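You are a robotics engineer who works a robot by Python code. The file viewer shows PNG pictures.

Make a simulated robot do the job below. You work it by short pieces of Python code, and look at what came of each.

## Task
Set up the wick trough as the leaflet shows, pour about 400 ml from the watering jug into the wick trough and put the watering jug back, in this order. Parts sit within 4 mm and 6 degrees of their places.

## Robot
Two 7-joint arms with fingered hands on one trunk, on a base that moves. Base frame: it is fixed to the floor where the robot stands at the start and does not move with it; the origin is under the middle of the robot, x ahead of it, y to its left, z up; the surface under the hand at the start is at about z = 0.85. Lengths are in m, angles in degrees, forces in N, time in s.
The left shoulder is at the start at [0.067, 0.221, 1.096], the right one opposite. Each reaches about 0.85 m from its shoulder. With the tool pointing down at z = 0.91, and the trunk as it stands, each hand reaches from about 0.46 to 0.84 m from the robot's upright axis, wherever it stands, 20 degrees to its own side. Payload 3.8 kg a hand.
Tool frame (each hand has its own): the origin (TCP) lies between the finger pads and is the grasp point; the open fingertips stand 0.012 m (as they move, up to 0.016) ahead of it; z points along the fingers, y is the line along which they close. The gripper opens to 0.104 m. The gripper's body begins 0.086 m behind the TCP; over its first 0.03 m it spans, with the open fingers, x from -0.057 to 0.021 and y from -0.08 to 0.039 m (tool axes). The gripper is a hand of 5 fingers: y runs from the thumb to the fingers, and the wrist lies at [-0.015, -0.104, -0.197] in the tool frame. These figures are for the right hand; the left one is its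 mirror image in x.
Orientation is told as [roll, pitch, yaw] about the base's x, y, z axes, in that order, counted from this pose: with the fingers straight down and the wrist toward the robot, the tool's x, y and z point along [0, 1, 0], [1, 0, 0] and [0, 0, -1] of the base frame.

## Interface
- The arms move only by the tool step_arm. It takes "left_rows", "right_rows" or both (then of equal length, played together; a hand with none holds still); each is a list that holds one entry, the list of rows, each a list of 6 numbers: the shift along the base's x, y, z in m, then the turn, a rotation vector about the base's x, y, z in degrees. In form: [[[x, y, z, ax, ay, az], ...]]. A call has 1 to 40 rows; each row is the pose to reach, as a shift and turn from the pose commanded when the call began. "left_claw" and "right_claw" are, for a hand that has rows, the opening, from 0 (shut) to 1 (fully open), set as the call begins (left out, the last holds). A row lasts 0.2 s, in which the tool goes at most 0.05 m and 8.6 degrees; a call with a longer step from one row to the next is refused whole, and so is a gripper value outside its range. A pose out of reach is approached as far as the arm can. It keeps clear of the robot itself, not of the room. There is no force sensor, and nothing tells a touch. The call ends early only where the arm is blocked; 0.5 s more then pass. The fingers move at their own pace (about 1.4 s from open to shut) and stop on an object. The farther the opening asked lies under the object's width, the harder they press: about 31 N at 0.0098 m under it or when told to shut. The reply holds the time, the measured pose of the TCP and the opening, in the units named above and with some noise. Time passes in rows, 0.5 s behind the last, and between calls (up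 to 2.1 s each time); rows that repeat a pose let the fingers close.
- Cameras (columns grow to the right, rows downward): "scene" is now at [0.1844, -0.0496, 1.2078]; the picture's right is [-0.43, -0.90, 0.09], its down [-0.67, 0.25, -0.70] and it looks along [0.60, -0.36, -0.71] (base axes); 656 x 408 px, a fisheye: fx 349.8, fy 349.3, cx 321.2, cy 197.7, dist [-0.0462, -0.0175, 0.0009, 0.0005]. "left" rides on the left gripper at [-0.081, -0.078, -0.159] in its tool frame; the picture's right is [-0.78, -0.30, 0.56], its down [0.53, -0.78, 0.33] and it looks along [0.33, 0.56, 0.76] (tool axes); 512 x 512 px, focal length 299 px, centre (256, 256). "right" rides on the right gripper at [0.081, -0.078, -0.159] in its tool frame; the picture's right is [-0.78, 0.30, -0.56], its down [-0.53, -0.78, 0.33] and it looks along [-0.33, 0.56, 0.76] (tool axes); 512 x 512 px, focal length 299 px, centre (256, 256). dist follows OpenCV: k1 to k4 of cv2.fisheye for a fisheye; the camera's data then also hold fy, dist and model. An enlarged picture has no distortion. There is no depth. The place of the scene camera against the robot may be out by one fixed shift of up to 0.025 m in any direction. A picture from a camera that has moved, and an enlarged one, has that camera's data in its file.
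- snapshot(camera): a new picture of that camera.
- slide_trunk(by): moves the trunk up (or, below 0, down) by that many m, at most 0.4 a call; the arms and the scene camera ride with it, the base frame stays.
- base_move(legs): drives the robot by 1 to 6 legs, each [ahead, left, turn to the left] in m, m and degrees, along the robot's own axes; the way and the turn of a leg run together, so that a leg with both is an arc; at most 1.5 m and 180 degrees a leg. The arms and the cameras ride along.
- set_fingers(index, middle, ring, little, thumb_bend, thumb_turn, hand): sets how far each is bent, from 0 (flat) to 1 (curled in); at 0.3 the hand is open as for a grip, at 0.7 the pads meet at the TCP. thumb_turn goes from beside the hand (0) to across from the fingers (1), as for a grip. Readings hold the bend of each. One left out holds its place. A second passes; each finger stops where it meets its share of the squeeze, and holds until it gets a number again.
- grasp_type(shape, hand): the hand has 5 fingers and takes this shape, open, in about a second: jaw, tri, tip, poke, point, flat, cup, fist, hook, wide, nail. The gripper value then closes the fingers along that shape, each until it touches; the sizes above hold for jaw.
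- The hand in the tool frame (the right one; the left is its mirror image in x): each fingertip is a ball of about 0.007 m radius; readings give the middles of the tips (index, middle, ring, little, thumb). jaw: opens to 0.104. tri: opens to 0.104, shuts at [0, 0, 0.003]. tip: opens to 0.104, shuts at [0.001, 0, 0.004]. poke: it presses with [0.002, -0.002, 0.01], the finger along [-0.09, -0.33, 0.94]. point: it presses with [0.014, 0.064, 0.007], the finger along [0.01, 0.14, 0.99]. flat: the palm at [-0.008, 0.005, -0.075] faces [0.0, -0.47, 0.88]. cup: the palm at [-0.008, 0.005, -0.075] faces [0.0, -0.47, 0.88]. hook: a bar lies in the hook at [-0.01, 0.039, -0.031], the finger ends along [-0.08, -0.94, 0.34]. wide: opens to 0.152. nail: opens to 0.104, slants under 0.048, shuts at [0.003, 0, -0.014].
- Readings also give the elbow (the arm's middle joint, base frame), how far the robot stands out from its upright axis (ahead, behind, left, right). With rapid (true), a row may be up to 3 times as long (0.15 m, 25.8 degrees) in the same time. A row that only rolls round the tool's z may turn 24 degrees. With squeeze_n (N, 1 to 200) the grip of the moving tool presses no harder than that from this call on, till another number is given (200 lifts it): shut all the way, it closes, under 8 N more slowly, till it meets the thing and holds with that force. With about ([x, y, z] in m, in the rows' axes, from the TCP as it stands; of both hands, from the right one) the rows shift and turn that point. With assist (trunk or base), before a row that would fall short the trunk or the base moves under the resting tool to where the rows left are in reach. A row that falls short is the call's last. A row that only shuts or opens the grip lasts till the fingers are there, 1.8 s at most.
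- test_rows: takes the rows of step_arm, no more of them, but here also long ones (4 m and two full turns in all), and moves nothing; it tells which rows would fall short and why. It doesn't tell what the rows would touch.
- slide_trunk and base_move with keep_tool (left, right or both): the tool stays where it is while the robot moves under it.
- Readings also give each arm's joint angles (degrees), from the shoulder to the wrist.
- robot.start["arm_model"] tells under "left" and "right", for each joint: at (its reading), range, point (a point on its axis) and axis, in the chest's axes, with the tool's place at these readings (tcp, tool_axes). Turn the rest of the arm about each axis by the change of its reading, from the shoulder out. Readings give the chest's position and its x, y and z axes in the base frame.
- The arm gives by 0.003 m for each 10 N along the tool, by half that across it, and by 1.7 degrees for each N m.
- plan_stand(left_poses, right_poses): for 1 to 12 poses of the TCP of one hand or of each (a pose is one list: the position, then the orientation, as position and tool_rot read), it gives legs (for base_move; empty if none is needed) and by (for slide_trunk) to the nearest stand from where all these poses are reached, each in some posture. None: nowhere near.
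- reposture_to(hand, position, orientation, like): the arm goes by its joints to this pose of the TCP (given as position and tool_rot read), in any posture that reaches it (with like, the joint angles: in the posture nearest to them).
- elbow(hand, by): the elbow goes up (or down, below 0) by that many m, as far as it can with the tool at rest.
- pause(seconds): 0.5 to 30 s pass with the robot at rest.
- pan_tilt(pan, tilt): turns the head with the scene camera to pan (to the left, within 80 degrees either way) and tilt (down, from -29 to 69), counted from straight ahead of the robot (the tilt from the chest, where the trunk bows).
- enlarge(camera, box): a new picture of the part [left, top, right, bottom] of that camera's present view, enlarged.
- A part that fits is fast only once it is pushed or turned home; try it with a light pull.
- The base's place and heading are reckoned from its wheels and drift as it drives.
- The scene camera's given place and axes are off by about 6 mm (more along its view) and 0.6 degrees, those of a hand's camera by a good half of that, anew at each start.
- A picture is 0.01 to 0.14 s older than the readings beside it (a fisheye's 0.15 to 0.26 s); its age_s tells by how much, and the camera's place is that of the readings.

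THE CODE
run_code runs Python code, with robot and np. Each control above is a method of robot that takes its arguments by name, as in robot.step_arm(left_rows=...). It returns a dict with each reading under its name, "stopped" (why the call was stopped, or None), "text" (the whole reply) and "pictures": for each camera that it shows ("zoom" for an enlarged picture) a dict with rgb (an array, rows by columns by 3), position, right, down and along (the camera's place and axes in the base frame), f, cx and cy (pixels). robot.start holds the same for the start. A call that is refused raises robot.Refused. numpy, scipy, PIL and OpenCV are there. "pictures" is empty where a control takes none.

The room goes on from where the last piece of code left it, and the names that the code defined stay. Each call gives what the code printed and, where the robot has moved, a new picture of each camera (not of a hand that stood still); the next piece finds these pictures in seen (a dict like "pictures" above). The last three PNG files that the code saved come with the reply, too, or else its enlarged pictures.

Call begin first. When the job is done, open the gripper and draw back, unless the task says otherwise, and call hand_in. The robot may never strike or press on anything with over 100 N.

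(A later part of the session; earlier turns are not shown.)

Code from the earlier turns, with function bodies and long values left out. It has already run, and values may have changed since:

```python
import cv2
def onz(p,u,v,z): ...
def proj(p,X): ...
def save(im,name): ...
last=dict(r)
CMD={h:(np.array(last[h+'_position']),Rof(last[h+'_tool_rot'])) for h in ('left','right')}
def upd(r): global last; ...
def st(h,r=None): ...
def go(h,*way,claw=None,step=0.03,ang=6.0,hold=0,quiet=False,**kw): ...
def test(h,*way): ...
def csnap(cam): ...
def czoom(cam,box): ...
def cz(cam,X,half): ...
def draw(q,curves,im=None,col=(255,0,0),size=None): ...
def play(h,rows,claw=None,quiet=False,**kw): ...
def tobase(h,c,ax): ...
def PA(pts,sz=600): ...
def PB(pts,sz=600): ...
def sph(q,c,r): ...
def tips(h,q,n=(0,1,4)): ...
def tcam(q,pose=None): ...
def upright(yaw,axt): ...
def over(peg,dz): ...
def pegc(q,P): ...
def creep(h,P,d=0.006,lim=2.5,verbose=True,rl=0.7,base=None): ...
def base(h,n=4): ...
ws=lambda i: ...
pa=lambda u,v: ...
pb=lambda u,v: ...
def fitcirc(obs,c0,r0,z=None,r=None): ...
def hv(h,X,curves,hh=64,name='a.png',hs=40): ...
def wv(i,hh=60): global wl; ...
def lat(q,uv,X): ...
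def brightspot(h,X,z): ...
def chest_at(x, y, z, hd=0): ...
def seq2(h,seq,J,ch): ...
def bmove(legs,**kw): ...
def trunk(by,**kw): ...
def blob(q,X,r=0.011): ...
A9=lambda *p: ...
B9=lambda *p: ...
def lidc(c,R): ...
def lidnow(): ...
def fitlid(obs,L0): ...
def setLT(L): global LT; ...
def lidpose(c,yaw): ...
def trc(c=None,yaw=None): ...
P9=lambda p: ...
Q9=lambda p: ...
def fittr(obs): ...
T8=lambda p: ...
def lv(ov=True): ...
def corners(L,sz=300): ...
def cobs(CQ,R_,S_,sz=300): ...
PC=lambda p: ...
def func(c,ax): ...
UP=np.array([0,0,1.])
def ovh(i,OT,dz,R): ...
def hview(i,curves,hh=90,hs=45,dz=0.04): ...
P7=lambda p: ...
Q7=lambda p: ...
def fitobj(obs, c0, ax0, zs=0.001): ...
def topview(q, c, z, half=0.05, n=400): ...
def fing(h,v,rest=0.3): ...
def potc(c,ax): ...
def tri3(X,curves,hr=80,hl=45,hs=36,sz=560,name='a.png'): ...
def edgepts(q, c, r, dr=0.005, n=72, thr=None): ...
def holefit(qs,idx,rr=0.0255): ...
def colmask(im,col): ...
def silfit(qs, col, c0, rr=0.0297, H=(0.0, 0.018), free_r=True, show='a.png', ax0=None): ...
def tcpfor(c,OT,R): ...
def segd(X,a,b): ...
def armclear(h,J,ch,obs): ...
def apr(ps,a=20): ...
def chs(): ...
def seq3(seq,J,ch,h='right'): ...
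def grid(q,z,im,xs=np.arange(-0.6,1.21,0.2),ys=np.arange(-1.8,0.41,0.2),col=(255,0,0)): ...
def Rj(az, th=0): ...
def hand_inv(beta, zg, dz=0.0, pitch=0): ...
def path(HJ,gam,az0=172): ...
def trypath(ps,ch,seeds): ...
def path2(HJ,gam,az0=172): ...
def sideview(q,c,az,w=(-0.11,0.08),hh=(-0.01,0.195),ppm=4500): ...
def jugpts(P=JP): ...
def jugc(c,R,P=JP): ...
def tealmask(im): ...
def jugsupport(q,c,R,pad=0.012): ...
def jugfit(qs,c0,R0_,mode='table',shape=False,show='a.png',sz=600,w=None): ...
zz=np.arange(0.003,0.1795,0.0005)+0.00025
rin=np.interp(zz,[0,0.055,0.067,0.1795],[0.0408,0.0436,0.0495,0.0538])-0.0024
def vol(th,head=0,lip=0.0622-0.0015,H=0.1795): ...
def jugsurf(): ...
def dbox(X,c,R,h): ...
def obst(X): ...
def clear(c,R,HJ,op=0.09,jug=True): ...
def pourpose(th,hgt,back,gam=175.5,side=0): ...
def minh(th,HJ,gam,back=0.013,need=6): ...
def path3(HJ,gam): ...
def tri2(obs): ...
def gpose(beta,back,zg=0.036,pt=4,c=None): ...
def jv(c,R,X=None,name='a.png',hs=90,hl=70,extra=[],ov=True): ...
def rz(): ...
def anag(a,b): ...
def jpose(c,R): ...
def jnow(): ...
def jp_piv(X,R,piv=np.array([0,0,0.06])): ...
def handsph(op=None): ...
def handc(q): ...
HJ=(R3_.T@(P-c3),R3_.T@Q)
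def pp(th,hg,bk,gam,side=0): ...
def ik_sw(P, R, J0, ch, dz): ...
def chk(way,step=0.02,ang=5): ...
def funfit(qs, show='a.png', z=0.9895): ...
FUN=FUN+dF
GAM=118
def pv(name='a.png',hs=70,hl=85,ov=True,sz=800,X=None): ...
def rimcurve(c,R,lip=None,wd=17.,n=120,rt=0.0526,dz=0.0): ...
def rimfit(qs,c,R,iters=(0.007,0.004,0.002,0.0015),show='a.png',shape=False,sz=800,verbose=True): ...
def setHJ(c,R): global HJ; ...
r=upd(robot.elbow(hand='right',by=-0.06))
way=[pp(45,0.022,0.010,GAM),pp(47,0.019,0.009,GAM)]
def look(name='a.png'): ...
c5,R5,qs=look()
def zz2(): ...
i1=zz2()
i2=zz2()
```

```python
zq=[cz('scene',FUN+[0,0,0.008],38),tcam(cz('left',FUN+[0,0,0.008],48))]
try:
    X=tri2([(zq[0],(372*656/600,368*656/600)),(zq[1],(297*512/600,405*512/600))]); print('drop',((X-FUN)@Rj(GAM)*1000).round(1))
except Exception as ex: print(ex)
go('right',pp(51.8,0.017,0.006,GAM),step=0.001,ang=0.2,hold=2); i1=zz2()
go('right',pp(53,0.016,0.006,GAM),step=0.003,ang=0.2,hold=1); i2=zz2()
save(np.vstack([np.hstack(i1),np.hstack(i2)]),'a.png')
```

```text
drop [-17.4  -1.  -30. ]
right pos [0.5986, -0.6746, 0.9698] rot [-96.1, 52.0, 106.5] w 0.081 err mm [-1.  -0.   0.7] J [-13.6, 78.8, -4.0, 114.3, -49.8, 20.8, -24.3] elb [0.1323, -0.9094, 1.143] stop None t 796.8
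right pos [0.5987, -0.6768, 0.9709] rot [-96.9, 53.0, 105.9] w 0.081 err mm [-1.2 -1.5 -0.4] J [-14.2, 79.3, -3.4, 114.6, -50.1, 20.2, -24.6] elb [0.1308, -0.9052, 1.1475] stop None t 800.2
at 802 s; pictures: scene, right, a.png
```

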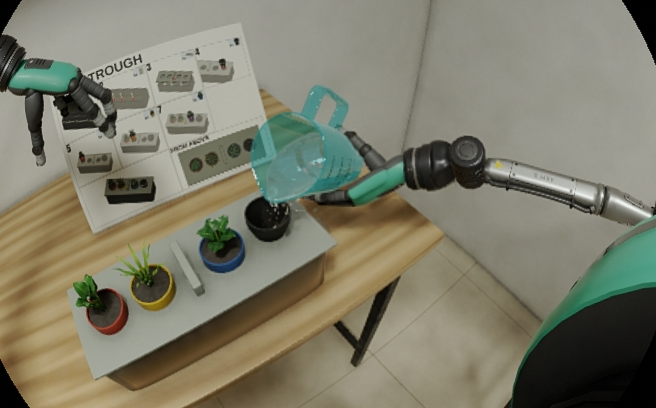

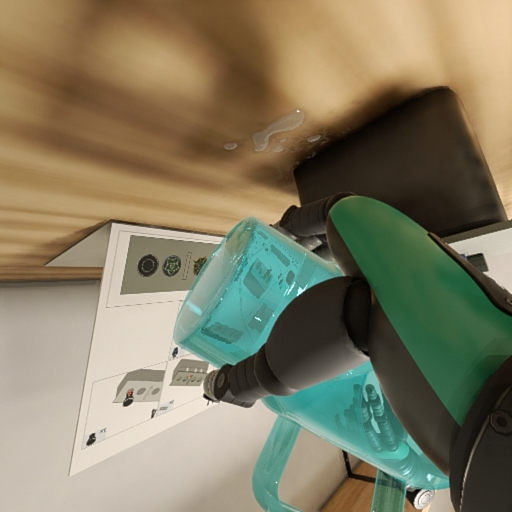

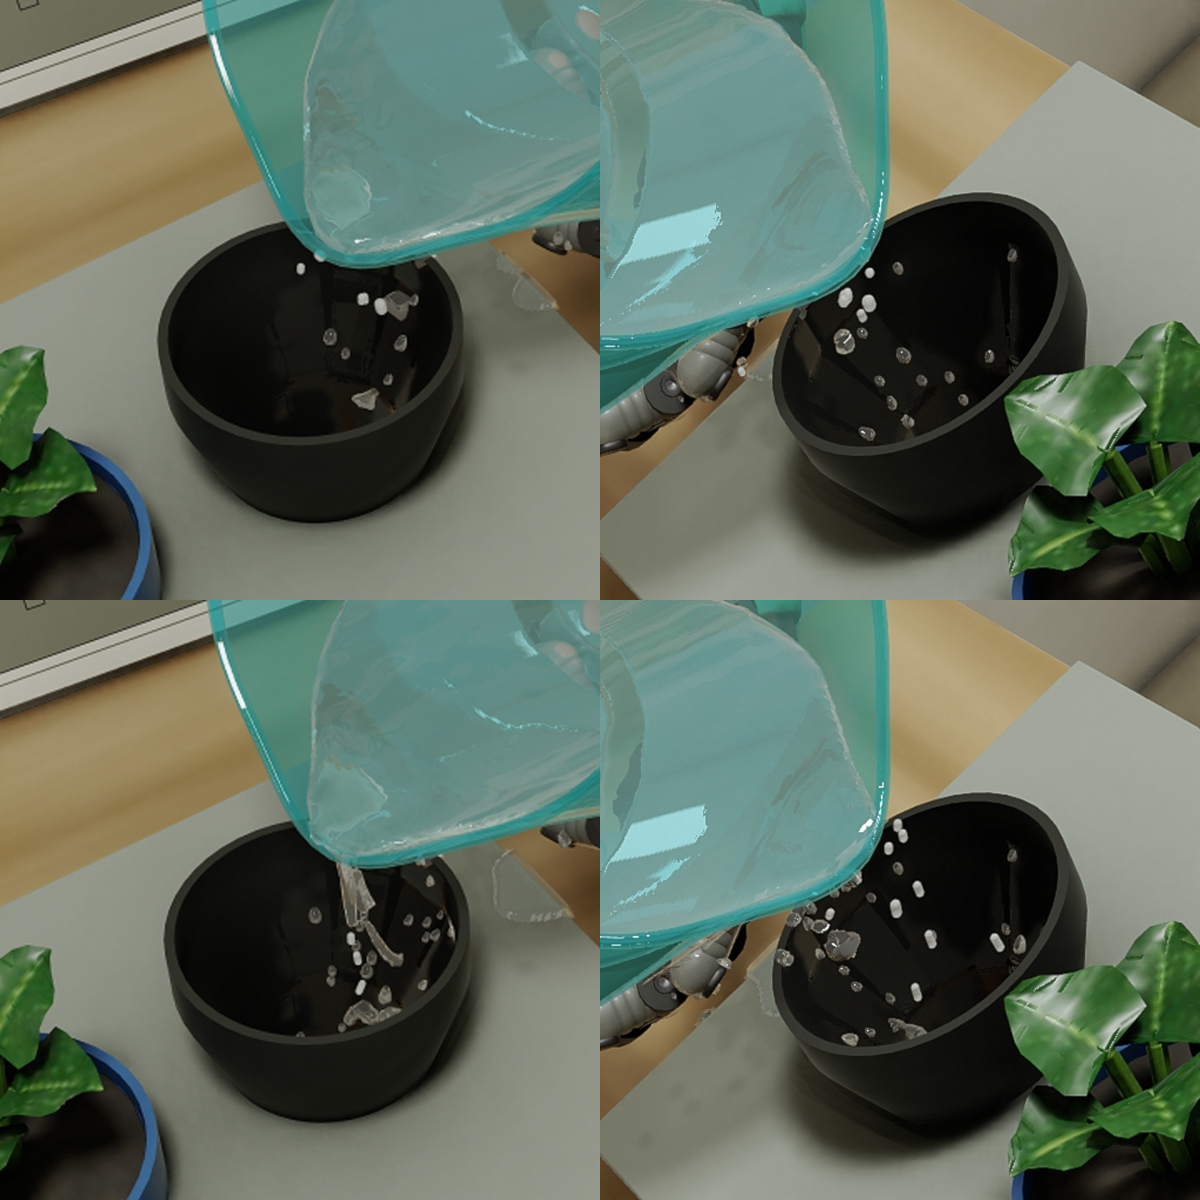

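```python
go('right',pp(47.5,0.022,0.005,GAM),step=0.02,ang=2.8,hold=6)
c5,R5,qs=look()
a=czoom('right',[200,70,360,200]); save(a['rgb'],'b.png')
```

```text
right pos [0.5961, -0.6713, 0.9616] rot [-94.8, 47.9, 107.5] w 0.081 err mm [-1.5 -0.4 -1.4] J [-12.6, 76.2, -4.8, 113.3, -48.1, 23.2, -24.2] elb [0.1301, -0.9045, 1.1342] stop None t 806.5
az 118.2 tilt 47.5 side 0.1 lip fwd,left,up mm [-3.6  1.4 21.7] n [120, 120] res 0.14
at 812 s; pictures: scene, right, c.png, a.png, b.png
```

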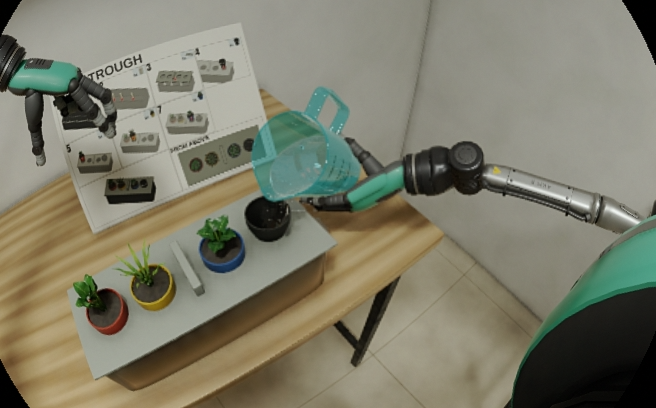

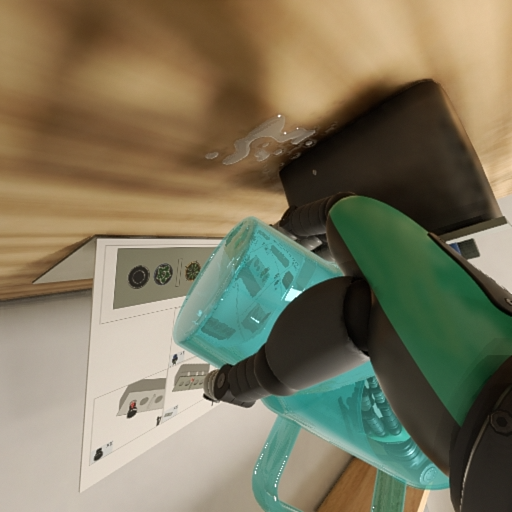

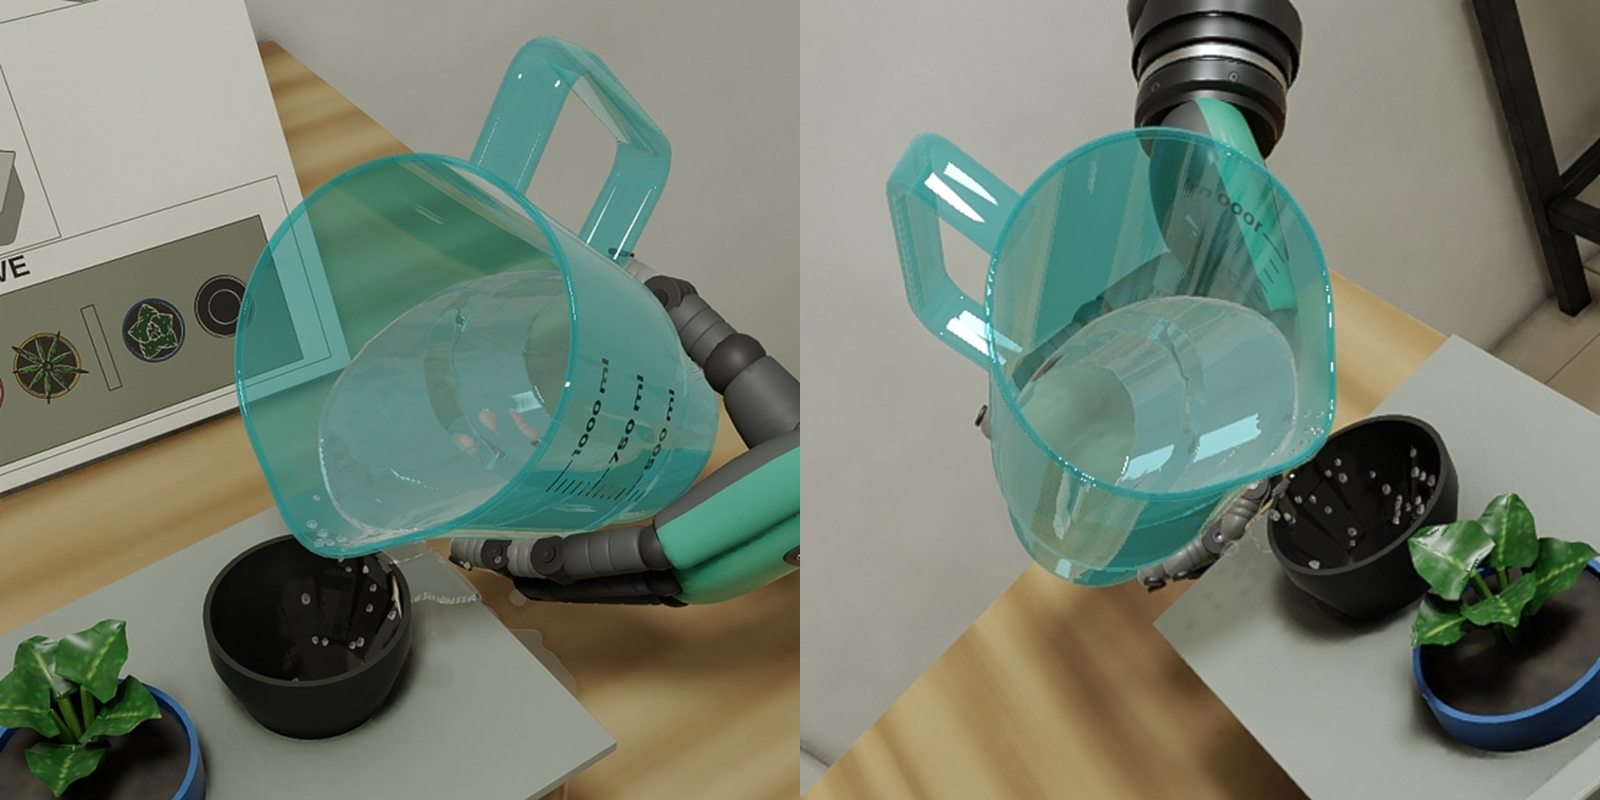

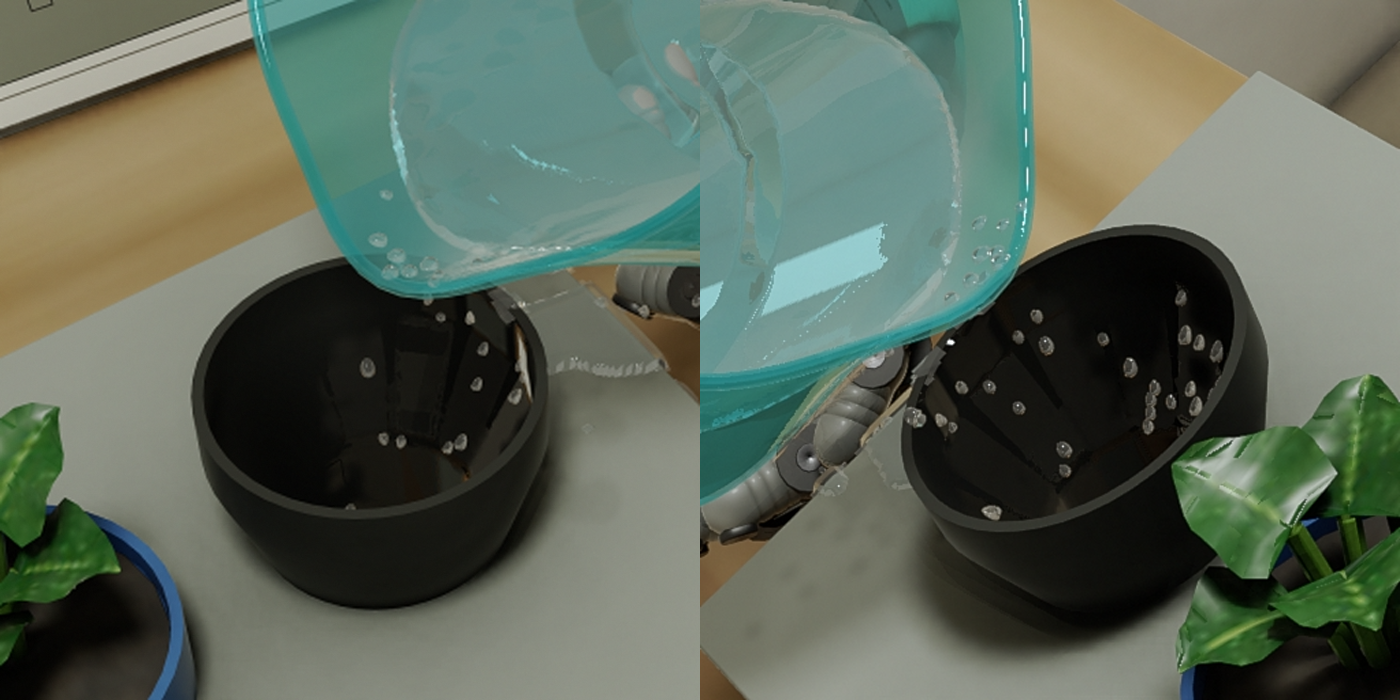

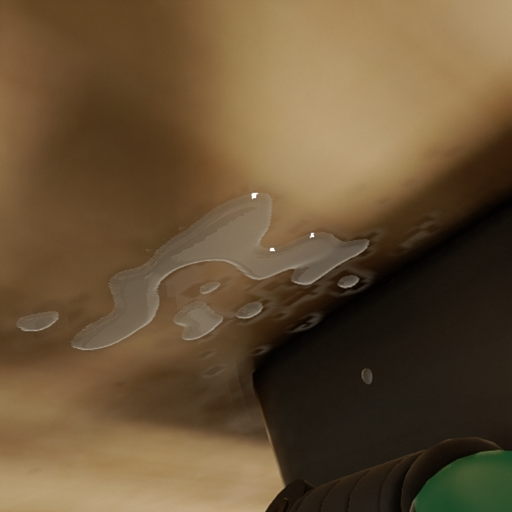

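```python
a=tcam(czoom('right',[190,50,370,230]))
cen=onz(a,256,256,0.8495); print(cen)
tv=topview(a,cen,0.8495,half=0.09,n=720)
sq=cz('scene',FUN+[0.012,-0.045,-0.035],30); tv2=topview(sq,FUN+[0.008,-0.035,0],0.9545,half=0.045,n=720)
for im,hf in ((tv,90),(tv2,45)):
    for k in range(0,2*hf+1,10):
        p=int(k*720/2/hf); cv2.line(im,(p,0),(p,8),(255,0,0),1); cv2.line(im,(0,p),(8,p),(255,0,0),1)
save(np.hstack([tv,tv2]),'a.png')
# water outline overlay
def waterline(c,R,V):
    up=R.T@UP; th=np.degrees(np.arccos(up[2])); 
    def Vof(h):
        s_=np.hypot(up[0],up[1])
        if s_<1e-4: return (np.pi*rin**2*0.0005)[zz<h].sum()*1e6
        x=np.clip((h-zz*up[2])/s_/rin,-1,1); return (rin**2*(np.pi-np.arccos(x)+x*np.sqrt(1-x*x))).sum()*0.0005*1e6
    from scipy.optimize import brentq
    h=brentq(lambda h:Vof(h)*1.013-V,-0.05,0.2); out=[]
    for ph in np.radians(np.arange(0,361,4.)):
        d=np.degrees((ph+np.pi)%(2*np.pi)-np.pi); r_=rin+0.0084*np.clip((zz-0.135)/0.0445,0,1)**2*np.exp(-(d/18.7)**2)
        Pn=np.c_[r_*np.cos(ph),r_*np.sin(ph),zz]; k=np.abs(Pn@up-h).argmin(); out.append(Pn[k])
    return c+np.array(out)@R.T
ims=[]
for q in qs:
    im=cv2.resize(q['rgb'],(1000,1000),interpolation=cv2.INTER_CUBIC)
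    for V,col in ((656,(255,0,0)),(620,(255,255,0)),(580,(0,0,255))):
        W=waterline(c5,R5,V)
        for p in W[::2]: draw(q,[p[None]],im,col)
    ims.append(im[150:800,250:950])
save(np.hstack(ims),'b.png')
```

```text
[ 0.5622 -0.6265  0.8495]
at 815 s; pictures: a.png, b.png
```

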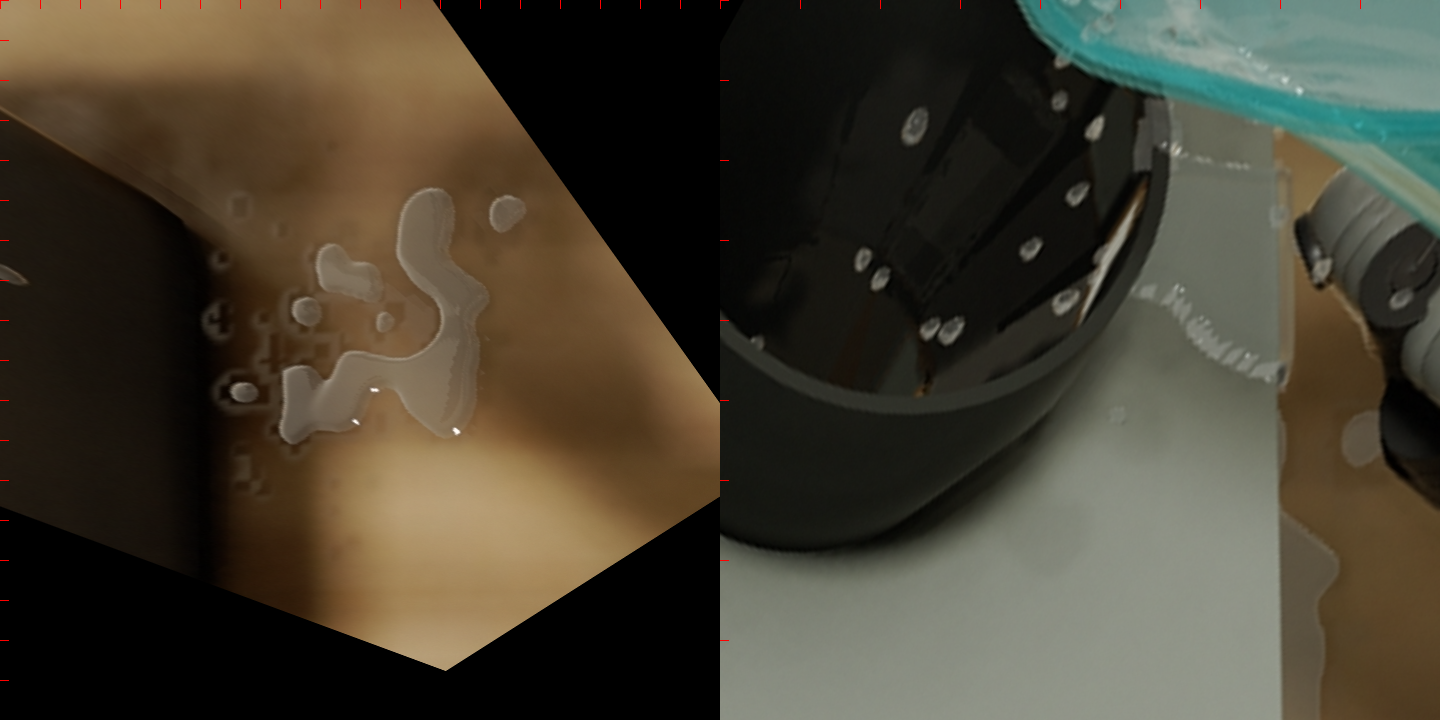

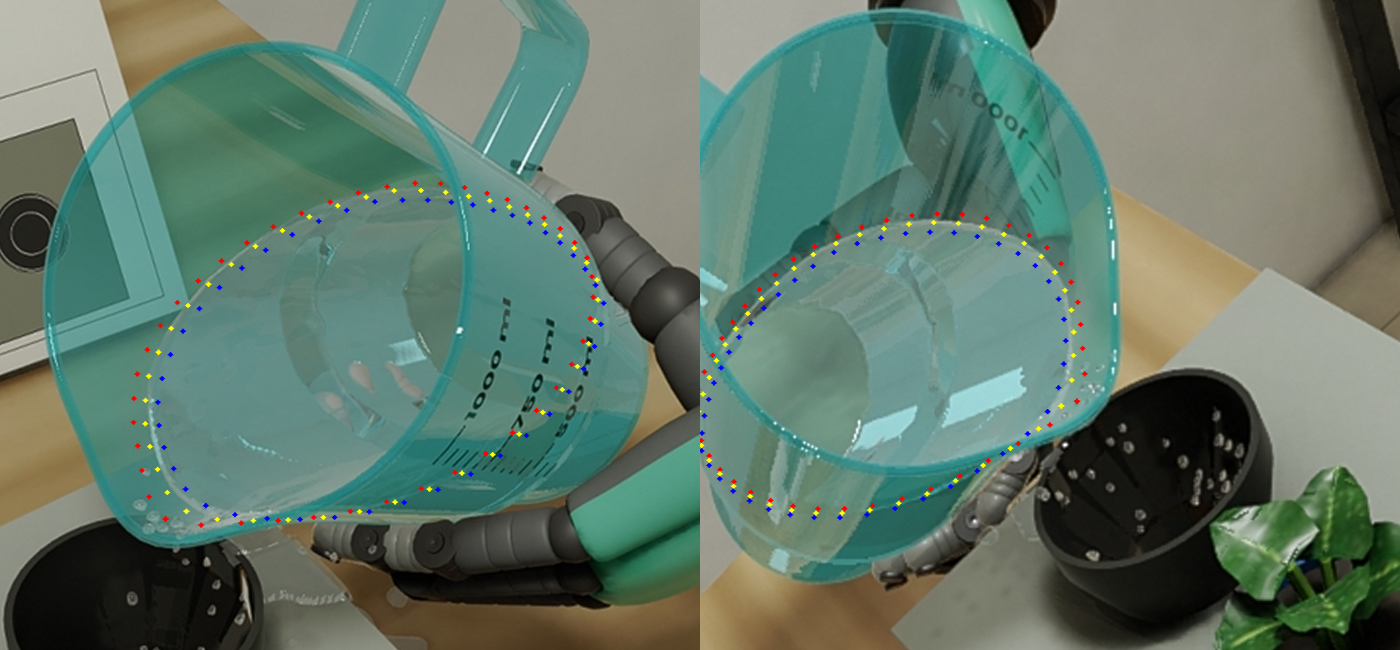

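```python
from scipy.optimize import brentq
zf=np.arange(0.11,0.1796,0.0005); phf=np.radians(np.arange(-40,41,2.))
ZZ,PH=np.meshgrid(zf,phf); RRf=np.interp(ZZ,[0.067,0.1795],[0.0495,0.0536])+0.0089*np.clip((ZZ-0.14)/0.0395,0,1)**2*np.exp(-(np.degrees(PH)/18.7)**2)
JF=np.c_[(RRf*np.cos(PH)).ravel(),(RRf*np.sin(PH)).ravel(),ZZ.ravel()]
def rimgap(c,R):
    X=c+JF@R.T; rho=np.hypot(X[:,0]-FUN[0],X[:,1]-FUN[1]); dr=np.maximum(np.maximum(rho-0.0298,0.0273-rho),0); dz=X[:,2]-FUN[2]
    return np.where(dz>0,np.hypot(dr,dz),np.where(dr>0,dr,dz)).min()
def hgfor(th,bk,gap): return brentq(lambda h:rimgap(*pourpose(th,h,bk,GAM))-gap,0.003,0.06) if rimgap(*pourpose(th,0.003,bk,GAM))<gap else 0.003
setHJ(c5,R5); print(HJ[0].round(4))
for bk in (0.002,-0.003):
    for th in (50,53,56,59,62,66,70):
        hg=hgfor(th,bk,0.0025); print(bk,th,round(hg*1000,1),clear(*pourpose(th,hg,bk,GAM),HJ).get('lid'))
# crude weir model calibrated on the first trial
def head(th,V): return brentq(lambda h:vol(th,h)*1.013-V,-0.05,0.05)
print('head now',head(47.5,618),head(53,618),head(50.3,656))
def Qf(th,h,k=1.0,h0=0.0006):
    y=np.linspace(-0.035,0.035,141); ph=np.degrees(np.arcsin(y/0.056)); s_=(0.0522+0.0088*np.exp(-(ph/18.7)**2))*np.cos(np.radians(ph))
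    d=np.maximum(h-h0-(0.061-s_)*np.sin(np.radians(th)),0); return k*1.7*(d**1.5).sum()*0.0005*1e6
def simpour(prof,V,k=1.0,dt=0.05):
    T_,TH=np.array(prof).T; out=[]
    for t in np.arange(T_[0],T_[-1],dt):
        th=np.interp(t,T_,TH); h=head(th,V); q=Qf(th,h,k); V-=q*dt; out.append((t,th,h*1000,q,V))
    return np.array(out)
first=[(792.6,48.8),(794.2,50.3),(795.2,50.3),(796.3,51.6),(798.3,51.6),(799.7,52.8),(804.3,52.8),(804.8,47.5),(806,47.5)]
for k in (0.7,1,1.4): o=simpour(first,656,k); print(k,o[-1,-1].round(),o[:,3].max().round(1))
b1=[(0,50),(0.2,51),(0.4,53),(0.6,55.5),(0.8,57.3),(1.0,58.2),(3.0,61),(4.4,61),(5.0,52),(6,52)]
print(simpour(b1,618)[::8].round(1))
```

```text
[-0.0028 -0.0143  0.0366]
0.002 50 15.1 (8, 'fing')
0.002 53 13.2 (10, 'fing')
0.002 56 11.4 (13, 'fing')
0.002 59 9.7 (15, 'fing')
0.002 62 8.1 (17, 'fing')
0.002 66 6.0 (20, 'fing')
0.002 70 4.0 (24, 'fing')
-0.003 50 18.6 (2, 'fing')
-0.003 53 16.3 (5, 'fing')
-0.003 56 14.1 (8, 'fing')
-0.003 59 12.0 (10, 'fing')
-0.003 62 10.0 (13, 'fing')
-0.003 66 7.5 (16, 'fing')
-0.003 70 5.1 (19, 'fing')
head now -0.006132798829909361 0.002503555328858551 0.0015682491726706589
0.7 633.0 4.3
1 628.0 5.4
1.4 623.0 6.5
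[[  0.   50.   -2.2   0.  618. ]
 [  0.4  53.    2.5   1.4 617.9]
 [  0.8  57.3   8.7  26.3 612.3]
 [  1.2  58.5   9.6  32.5 599.6]
 [  1.6  59.    9.6  31.8 586.8]
 [  2.   59.6   9.5  31.4 574.2]
 [  2.4  60.2   9.5  31.3 561.6]
 [  2.8  60.7   9.5  31.3 549.1]
 [  3.2  61.    9.1  28.2 537. ]
 [  3.6  61.    8.4  23.3 526.8]
 [  4.   61.    7.8  19.7 518.4]
 [  4.4  61.    7.3  16.9 511.2]
 [  4.8  55.   -3.2   0.  510.1]
 [  5.2  52.   -8.4   0.  510.1]
 [  5.6  52.   -8.4   0.  510.1]]
at 815 s; pictures: none, as the robot has not moved
```

```python
def pg(th,bk,gap): return pp(th,hgfor(th,bk,gap),bk,GAM)
go('right',pp(49,0.021,0.003,GAM),pg(50,0.001,0.003),step=0.001,ang=0.25,hold=4)
c5,R5,qs=look(); print('gap mm',round(rimgap(c5,R5)*1000,1),'lid',clear(c5,R5,(R5.T@(CMD['right'][0]-c5),R5.T@CMD['right'][1])).get('lid'))
```

```text
right pos [0.5958, -0.6701, 0.9644] rot [-95.8, 50.0, 106.8] w 0.081 err mm [-2.3 -0.2  0.1] J [-12.3, 77.3, -5.5, 114.1, -49.6, 21.5, -24.1] elb [0.1318, -0.904, 1.1365] stop None t 820.8
az 118.2 tilt 49.9 side -0.3 lip fwd,left,up mm [-1.4  0.4 17.3] n [120, 118] res 0.15 
gap mm 3.9 lid (7, 'fing')
at 825 s; pictures: scene, c.png, a.png
```

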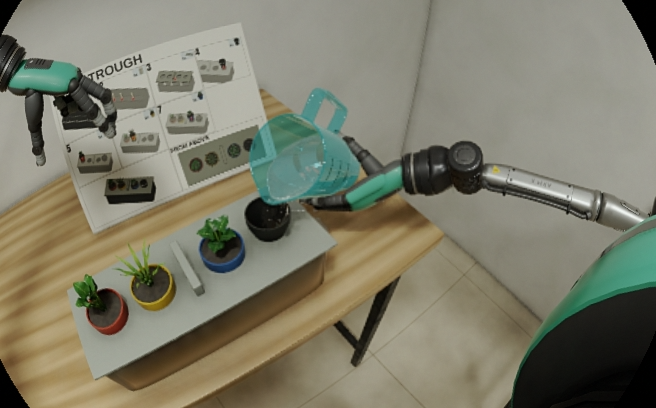

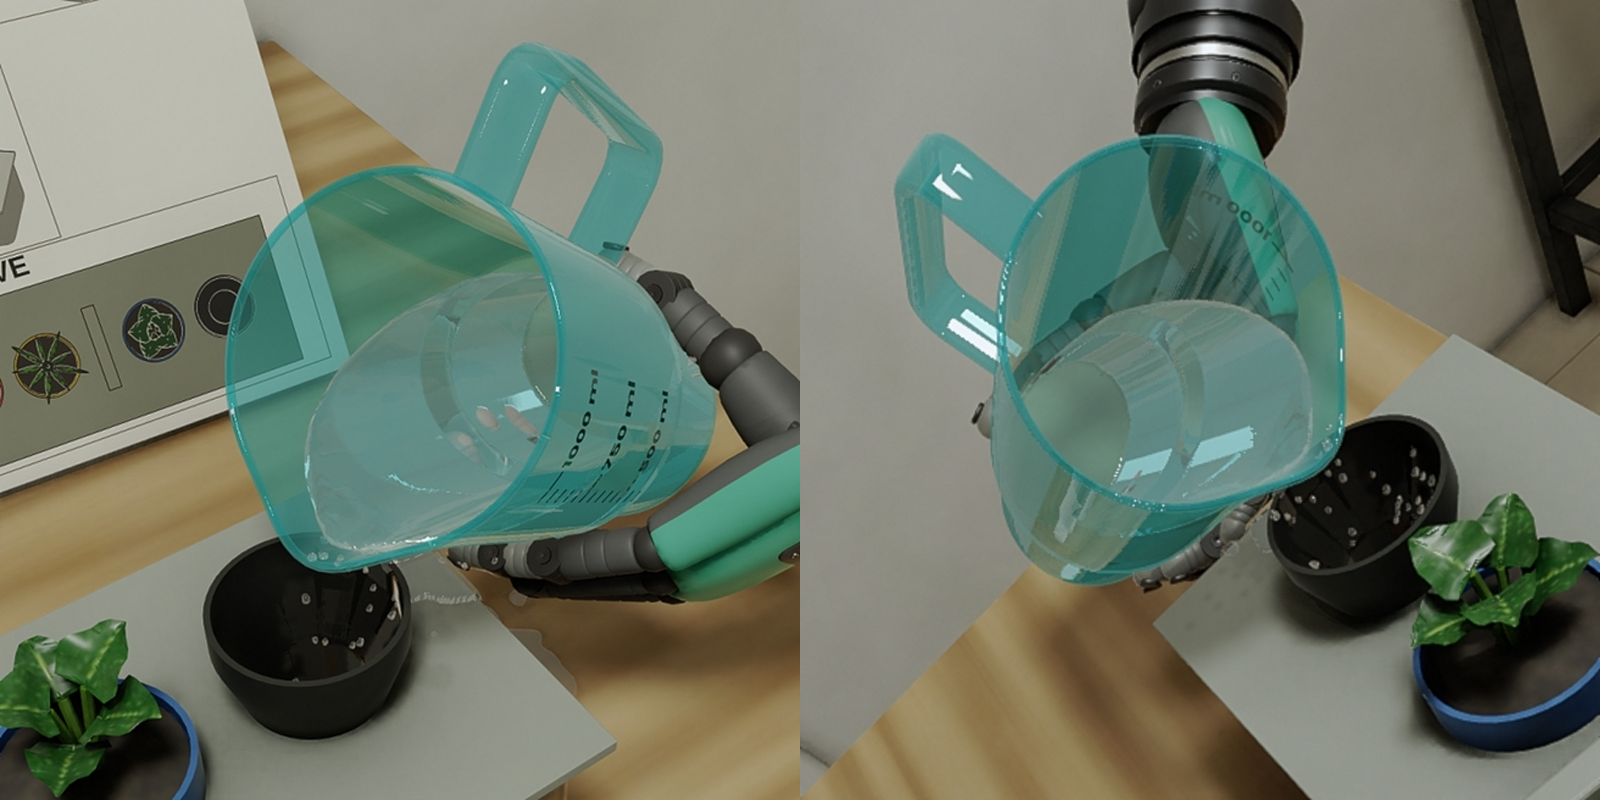

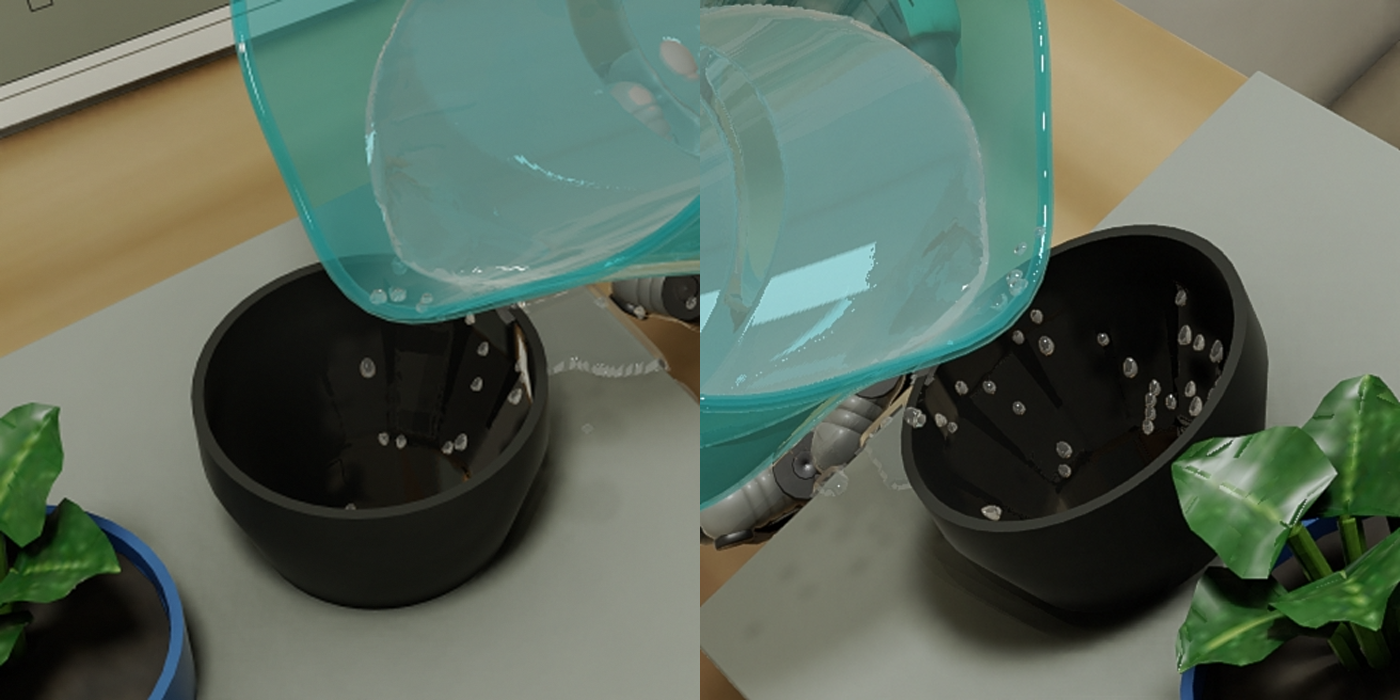

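```python
setHJ(c5,R5)
def boxfor(cam,X,half):
    p=csnap(cam); u,v=proj(p,X)[0]; return [int(u)-half,int(v)-half,int(u)+half,int(v)+half]
BS=boxfor('scene',FUN+[0.004,-0.012,0.0],44); BL=boxfor('left',FUN+[0.004,-0.008,0.002],52)
on=[51,53,55.3,56.8,57.6]+list(57.6+0.32*np.arange(1,10))
rows1=[pg(t,0.0005,0.003 if i<4 else 0.0025) for i,t in enumerate(on)]
off=[59,56.5,54,53,53,53,53,53]
rows2=[pg(t,-0.001,0.003) for t in off]
t0=last['clock']
play('right',rows1,None,True); t1=last['clock']
m1=robot.enlarge(camera='scene',box=BS)['pictures']['zoom']['rgb']; m2=robot.enlarge(camera='left',box=BL)['pictures']['zoom']['rgb']
play('right',rows2,None,False); t2=last['clock']; print(t0,t1,t2)
n1=robot.enlarge(camera='scene',box=BS)['pictures']['zoom']['rgb']; n2=robot.enlarge(camera='left',box=BL)['pictures']['zoom']['rgb']
save(np.vstack([np.hstack([cv2.resize(x,(700,700),interpolation=cv2.INTER_CUBIC) for x in pr_]) for pr_ in ((m1,m2),(n1,n2))]),'a.png')
a=tcam(czoom('right',[170,20,390,240])); tv1=topview(a,cen,0.8495,half=0.09,n=720); save(np.hstack([tv,tv1]),'b.png')
```

```text
right pos [0.5981, -0.6712, 0.9698] rot [-96.5, 53.4, 105.8] w 0.081 err mm [ 0.4 -1.3 -0.8] J [-13.1, 80.5, -5.7, 115.6, -50.7, 18.0, -23.5] elb [0.1329, -0.9095, 1.1549] stop None t 834.7
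820.8 831.7 834.7
at 835 s; pictures: scene, right, a.png, b.png
```

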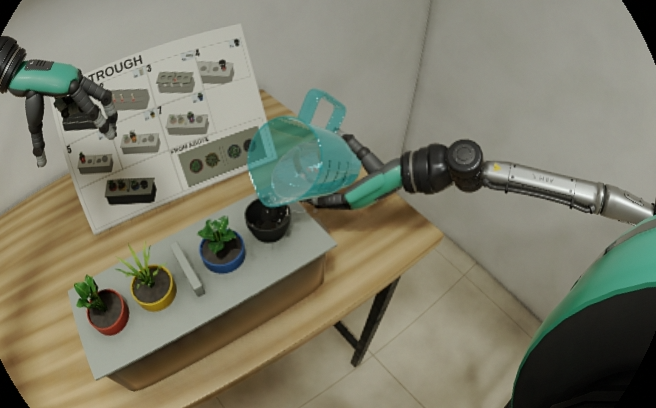

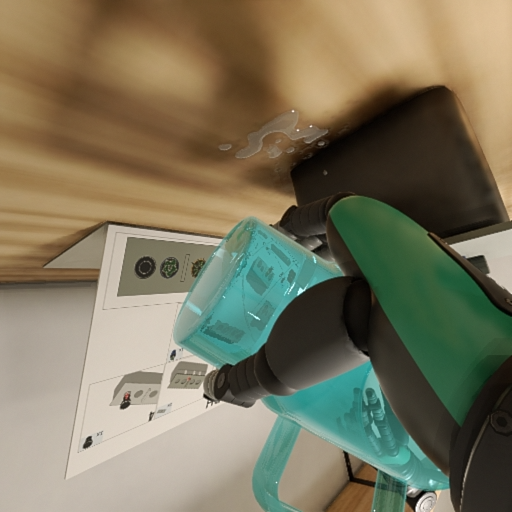

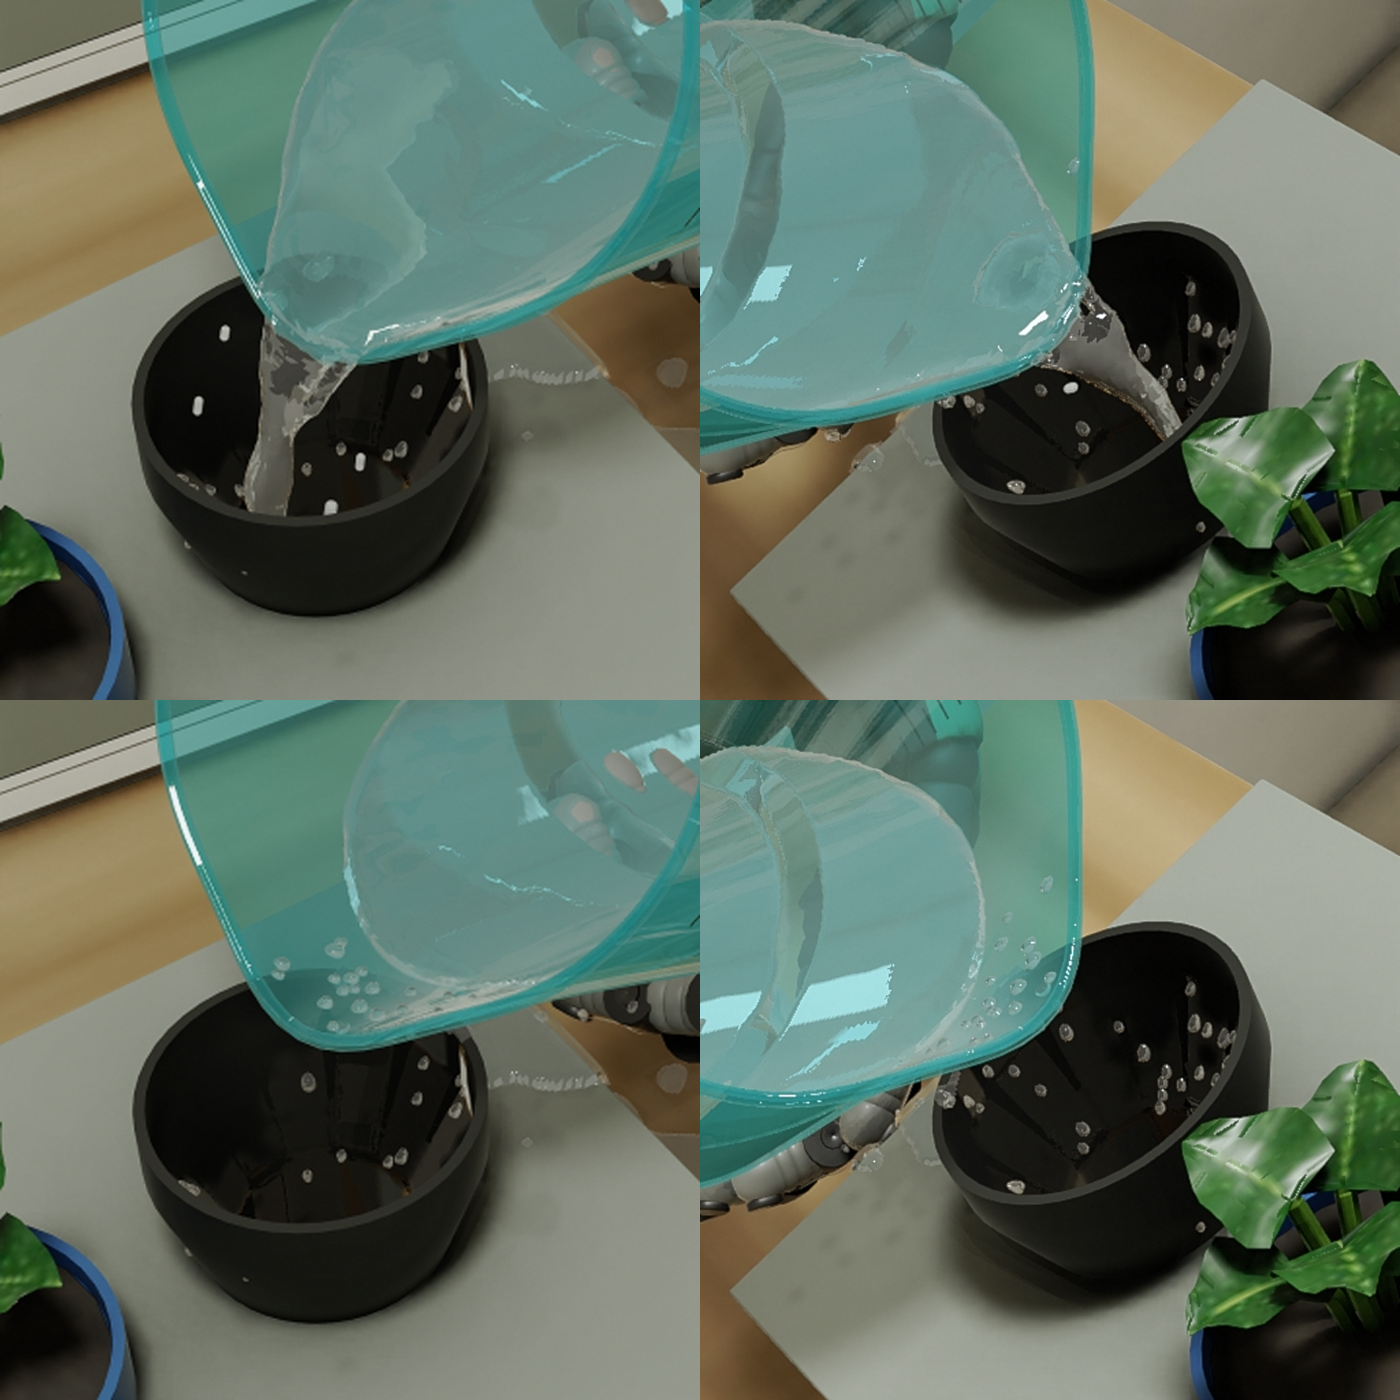

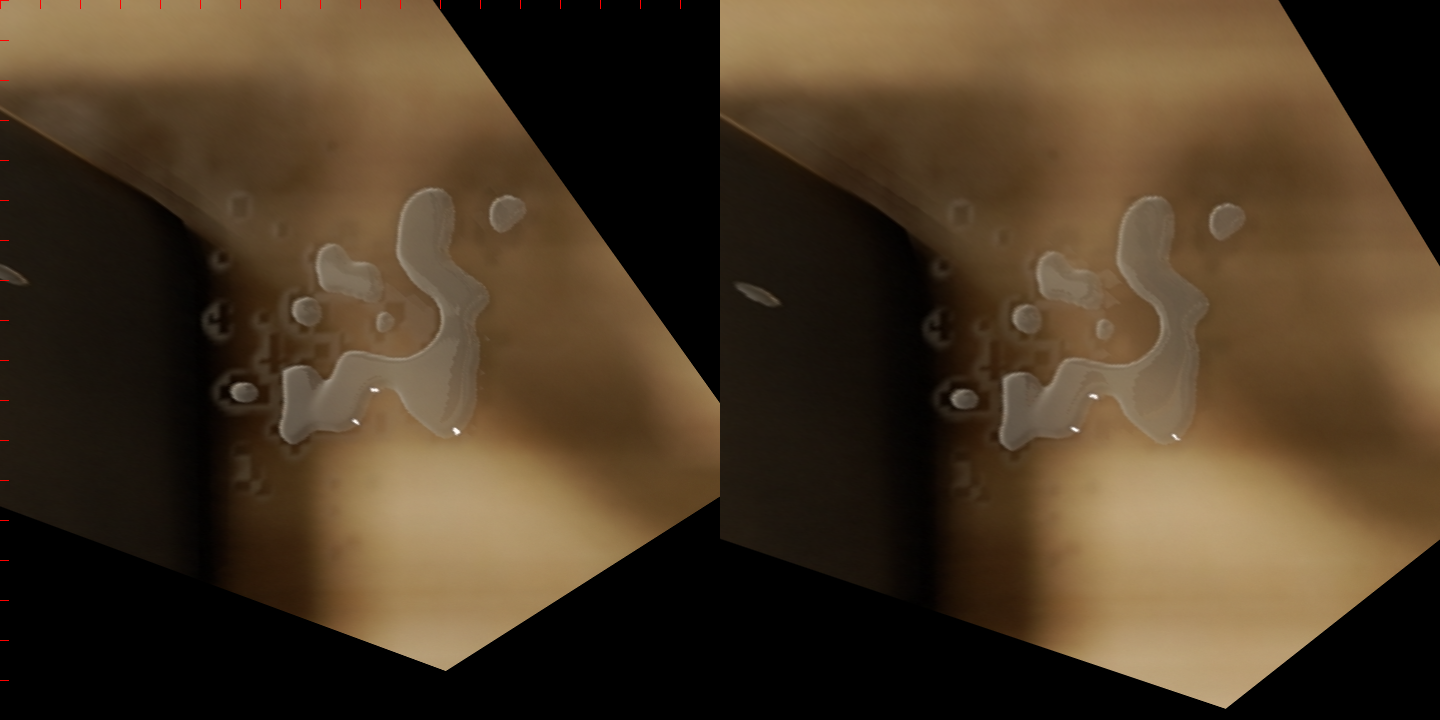

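```python
def level(Vs,name='b.png',hs=85,hl=105,X=None,crop=None):
    qs=pv(hs=hs,hl=hl,X=FUN+[0.03,-0.065,0.03] if X is None else X,ov=False,name='c.png'); c_,R_,x=rimfit(qs,*jnow(),show=None); ims=[]
    for q in qs:
        im=cv2.resize(q['rgb'],(1200,1200),interpolation=cv2.INTER_CUBIC); W=None
        for V,col in zip(Vs,((255,0,0),(255,255,0),(0,0,255))):
            W=waterline(c_,R_,V)
            for p in W[::3]: draw(q,[p[None]],im,col)
        m=(proj(q,W.mean(0))[0]*1200/q['rgb'].shape[0]).astype(int); m=np.clip(m,400,800)
        ims.append(im[m[1]-400:m[1]+400,m[0]-400:m[0]+400])
    save(np.hstack(ims),name); return c_,R_,qs
b1=[(0,50)]+[(0.2*(i+1),t) for i,t in enumerate(on)]+[(4.2,on[-1])]+[(4.2+0.2*(i+1),t) for i,t in enumerate(off)]
for k in (1,1.4,1.8): print(k,simpour(b1,618,k)[-1,-1].round())
c5,R5,qs=level([530,500,470]); print('gap',rimgap(c5,R5))
```

```text
1 521.0
1.4 507.0
1.8 497.0
az 117.9 tilt 53.1 side -0.1 lip fwd,left,up mm [ 0.2 -0.6 14.9] n [120, 120] res 0.14 
gap 0.0029069606047116845
at 835 s; pictures: c.png, b.png
```

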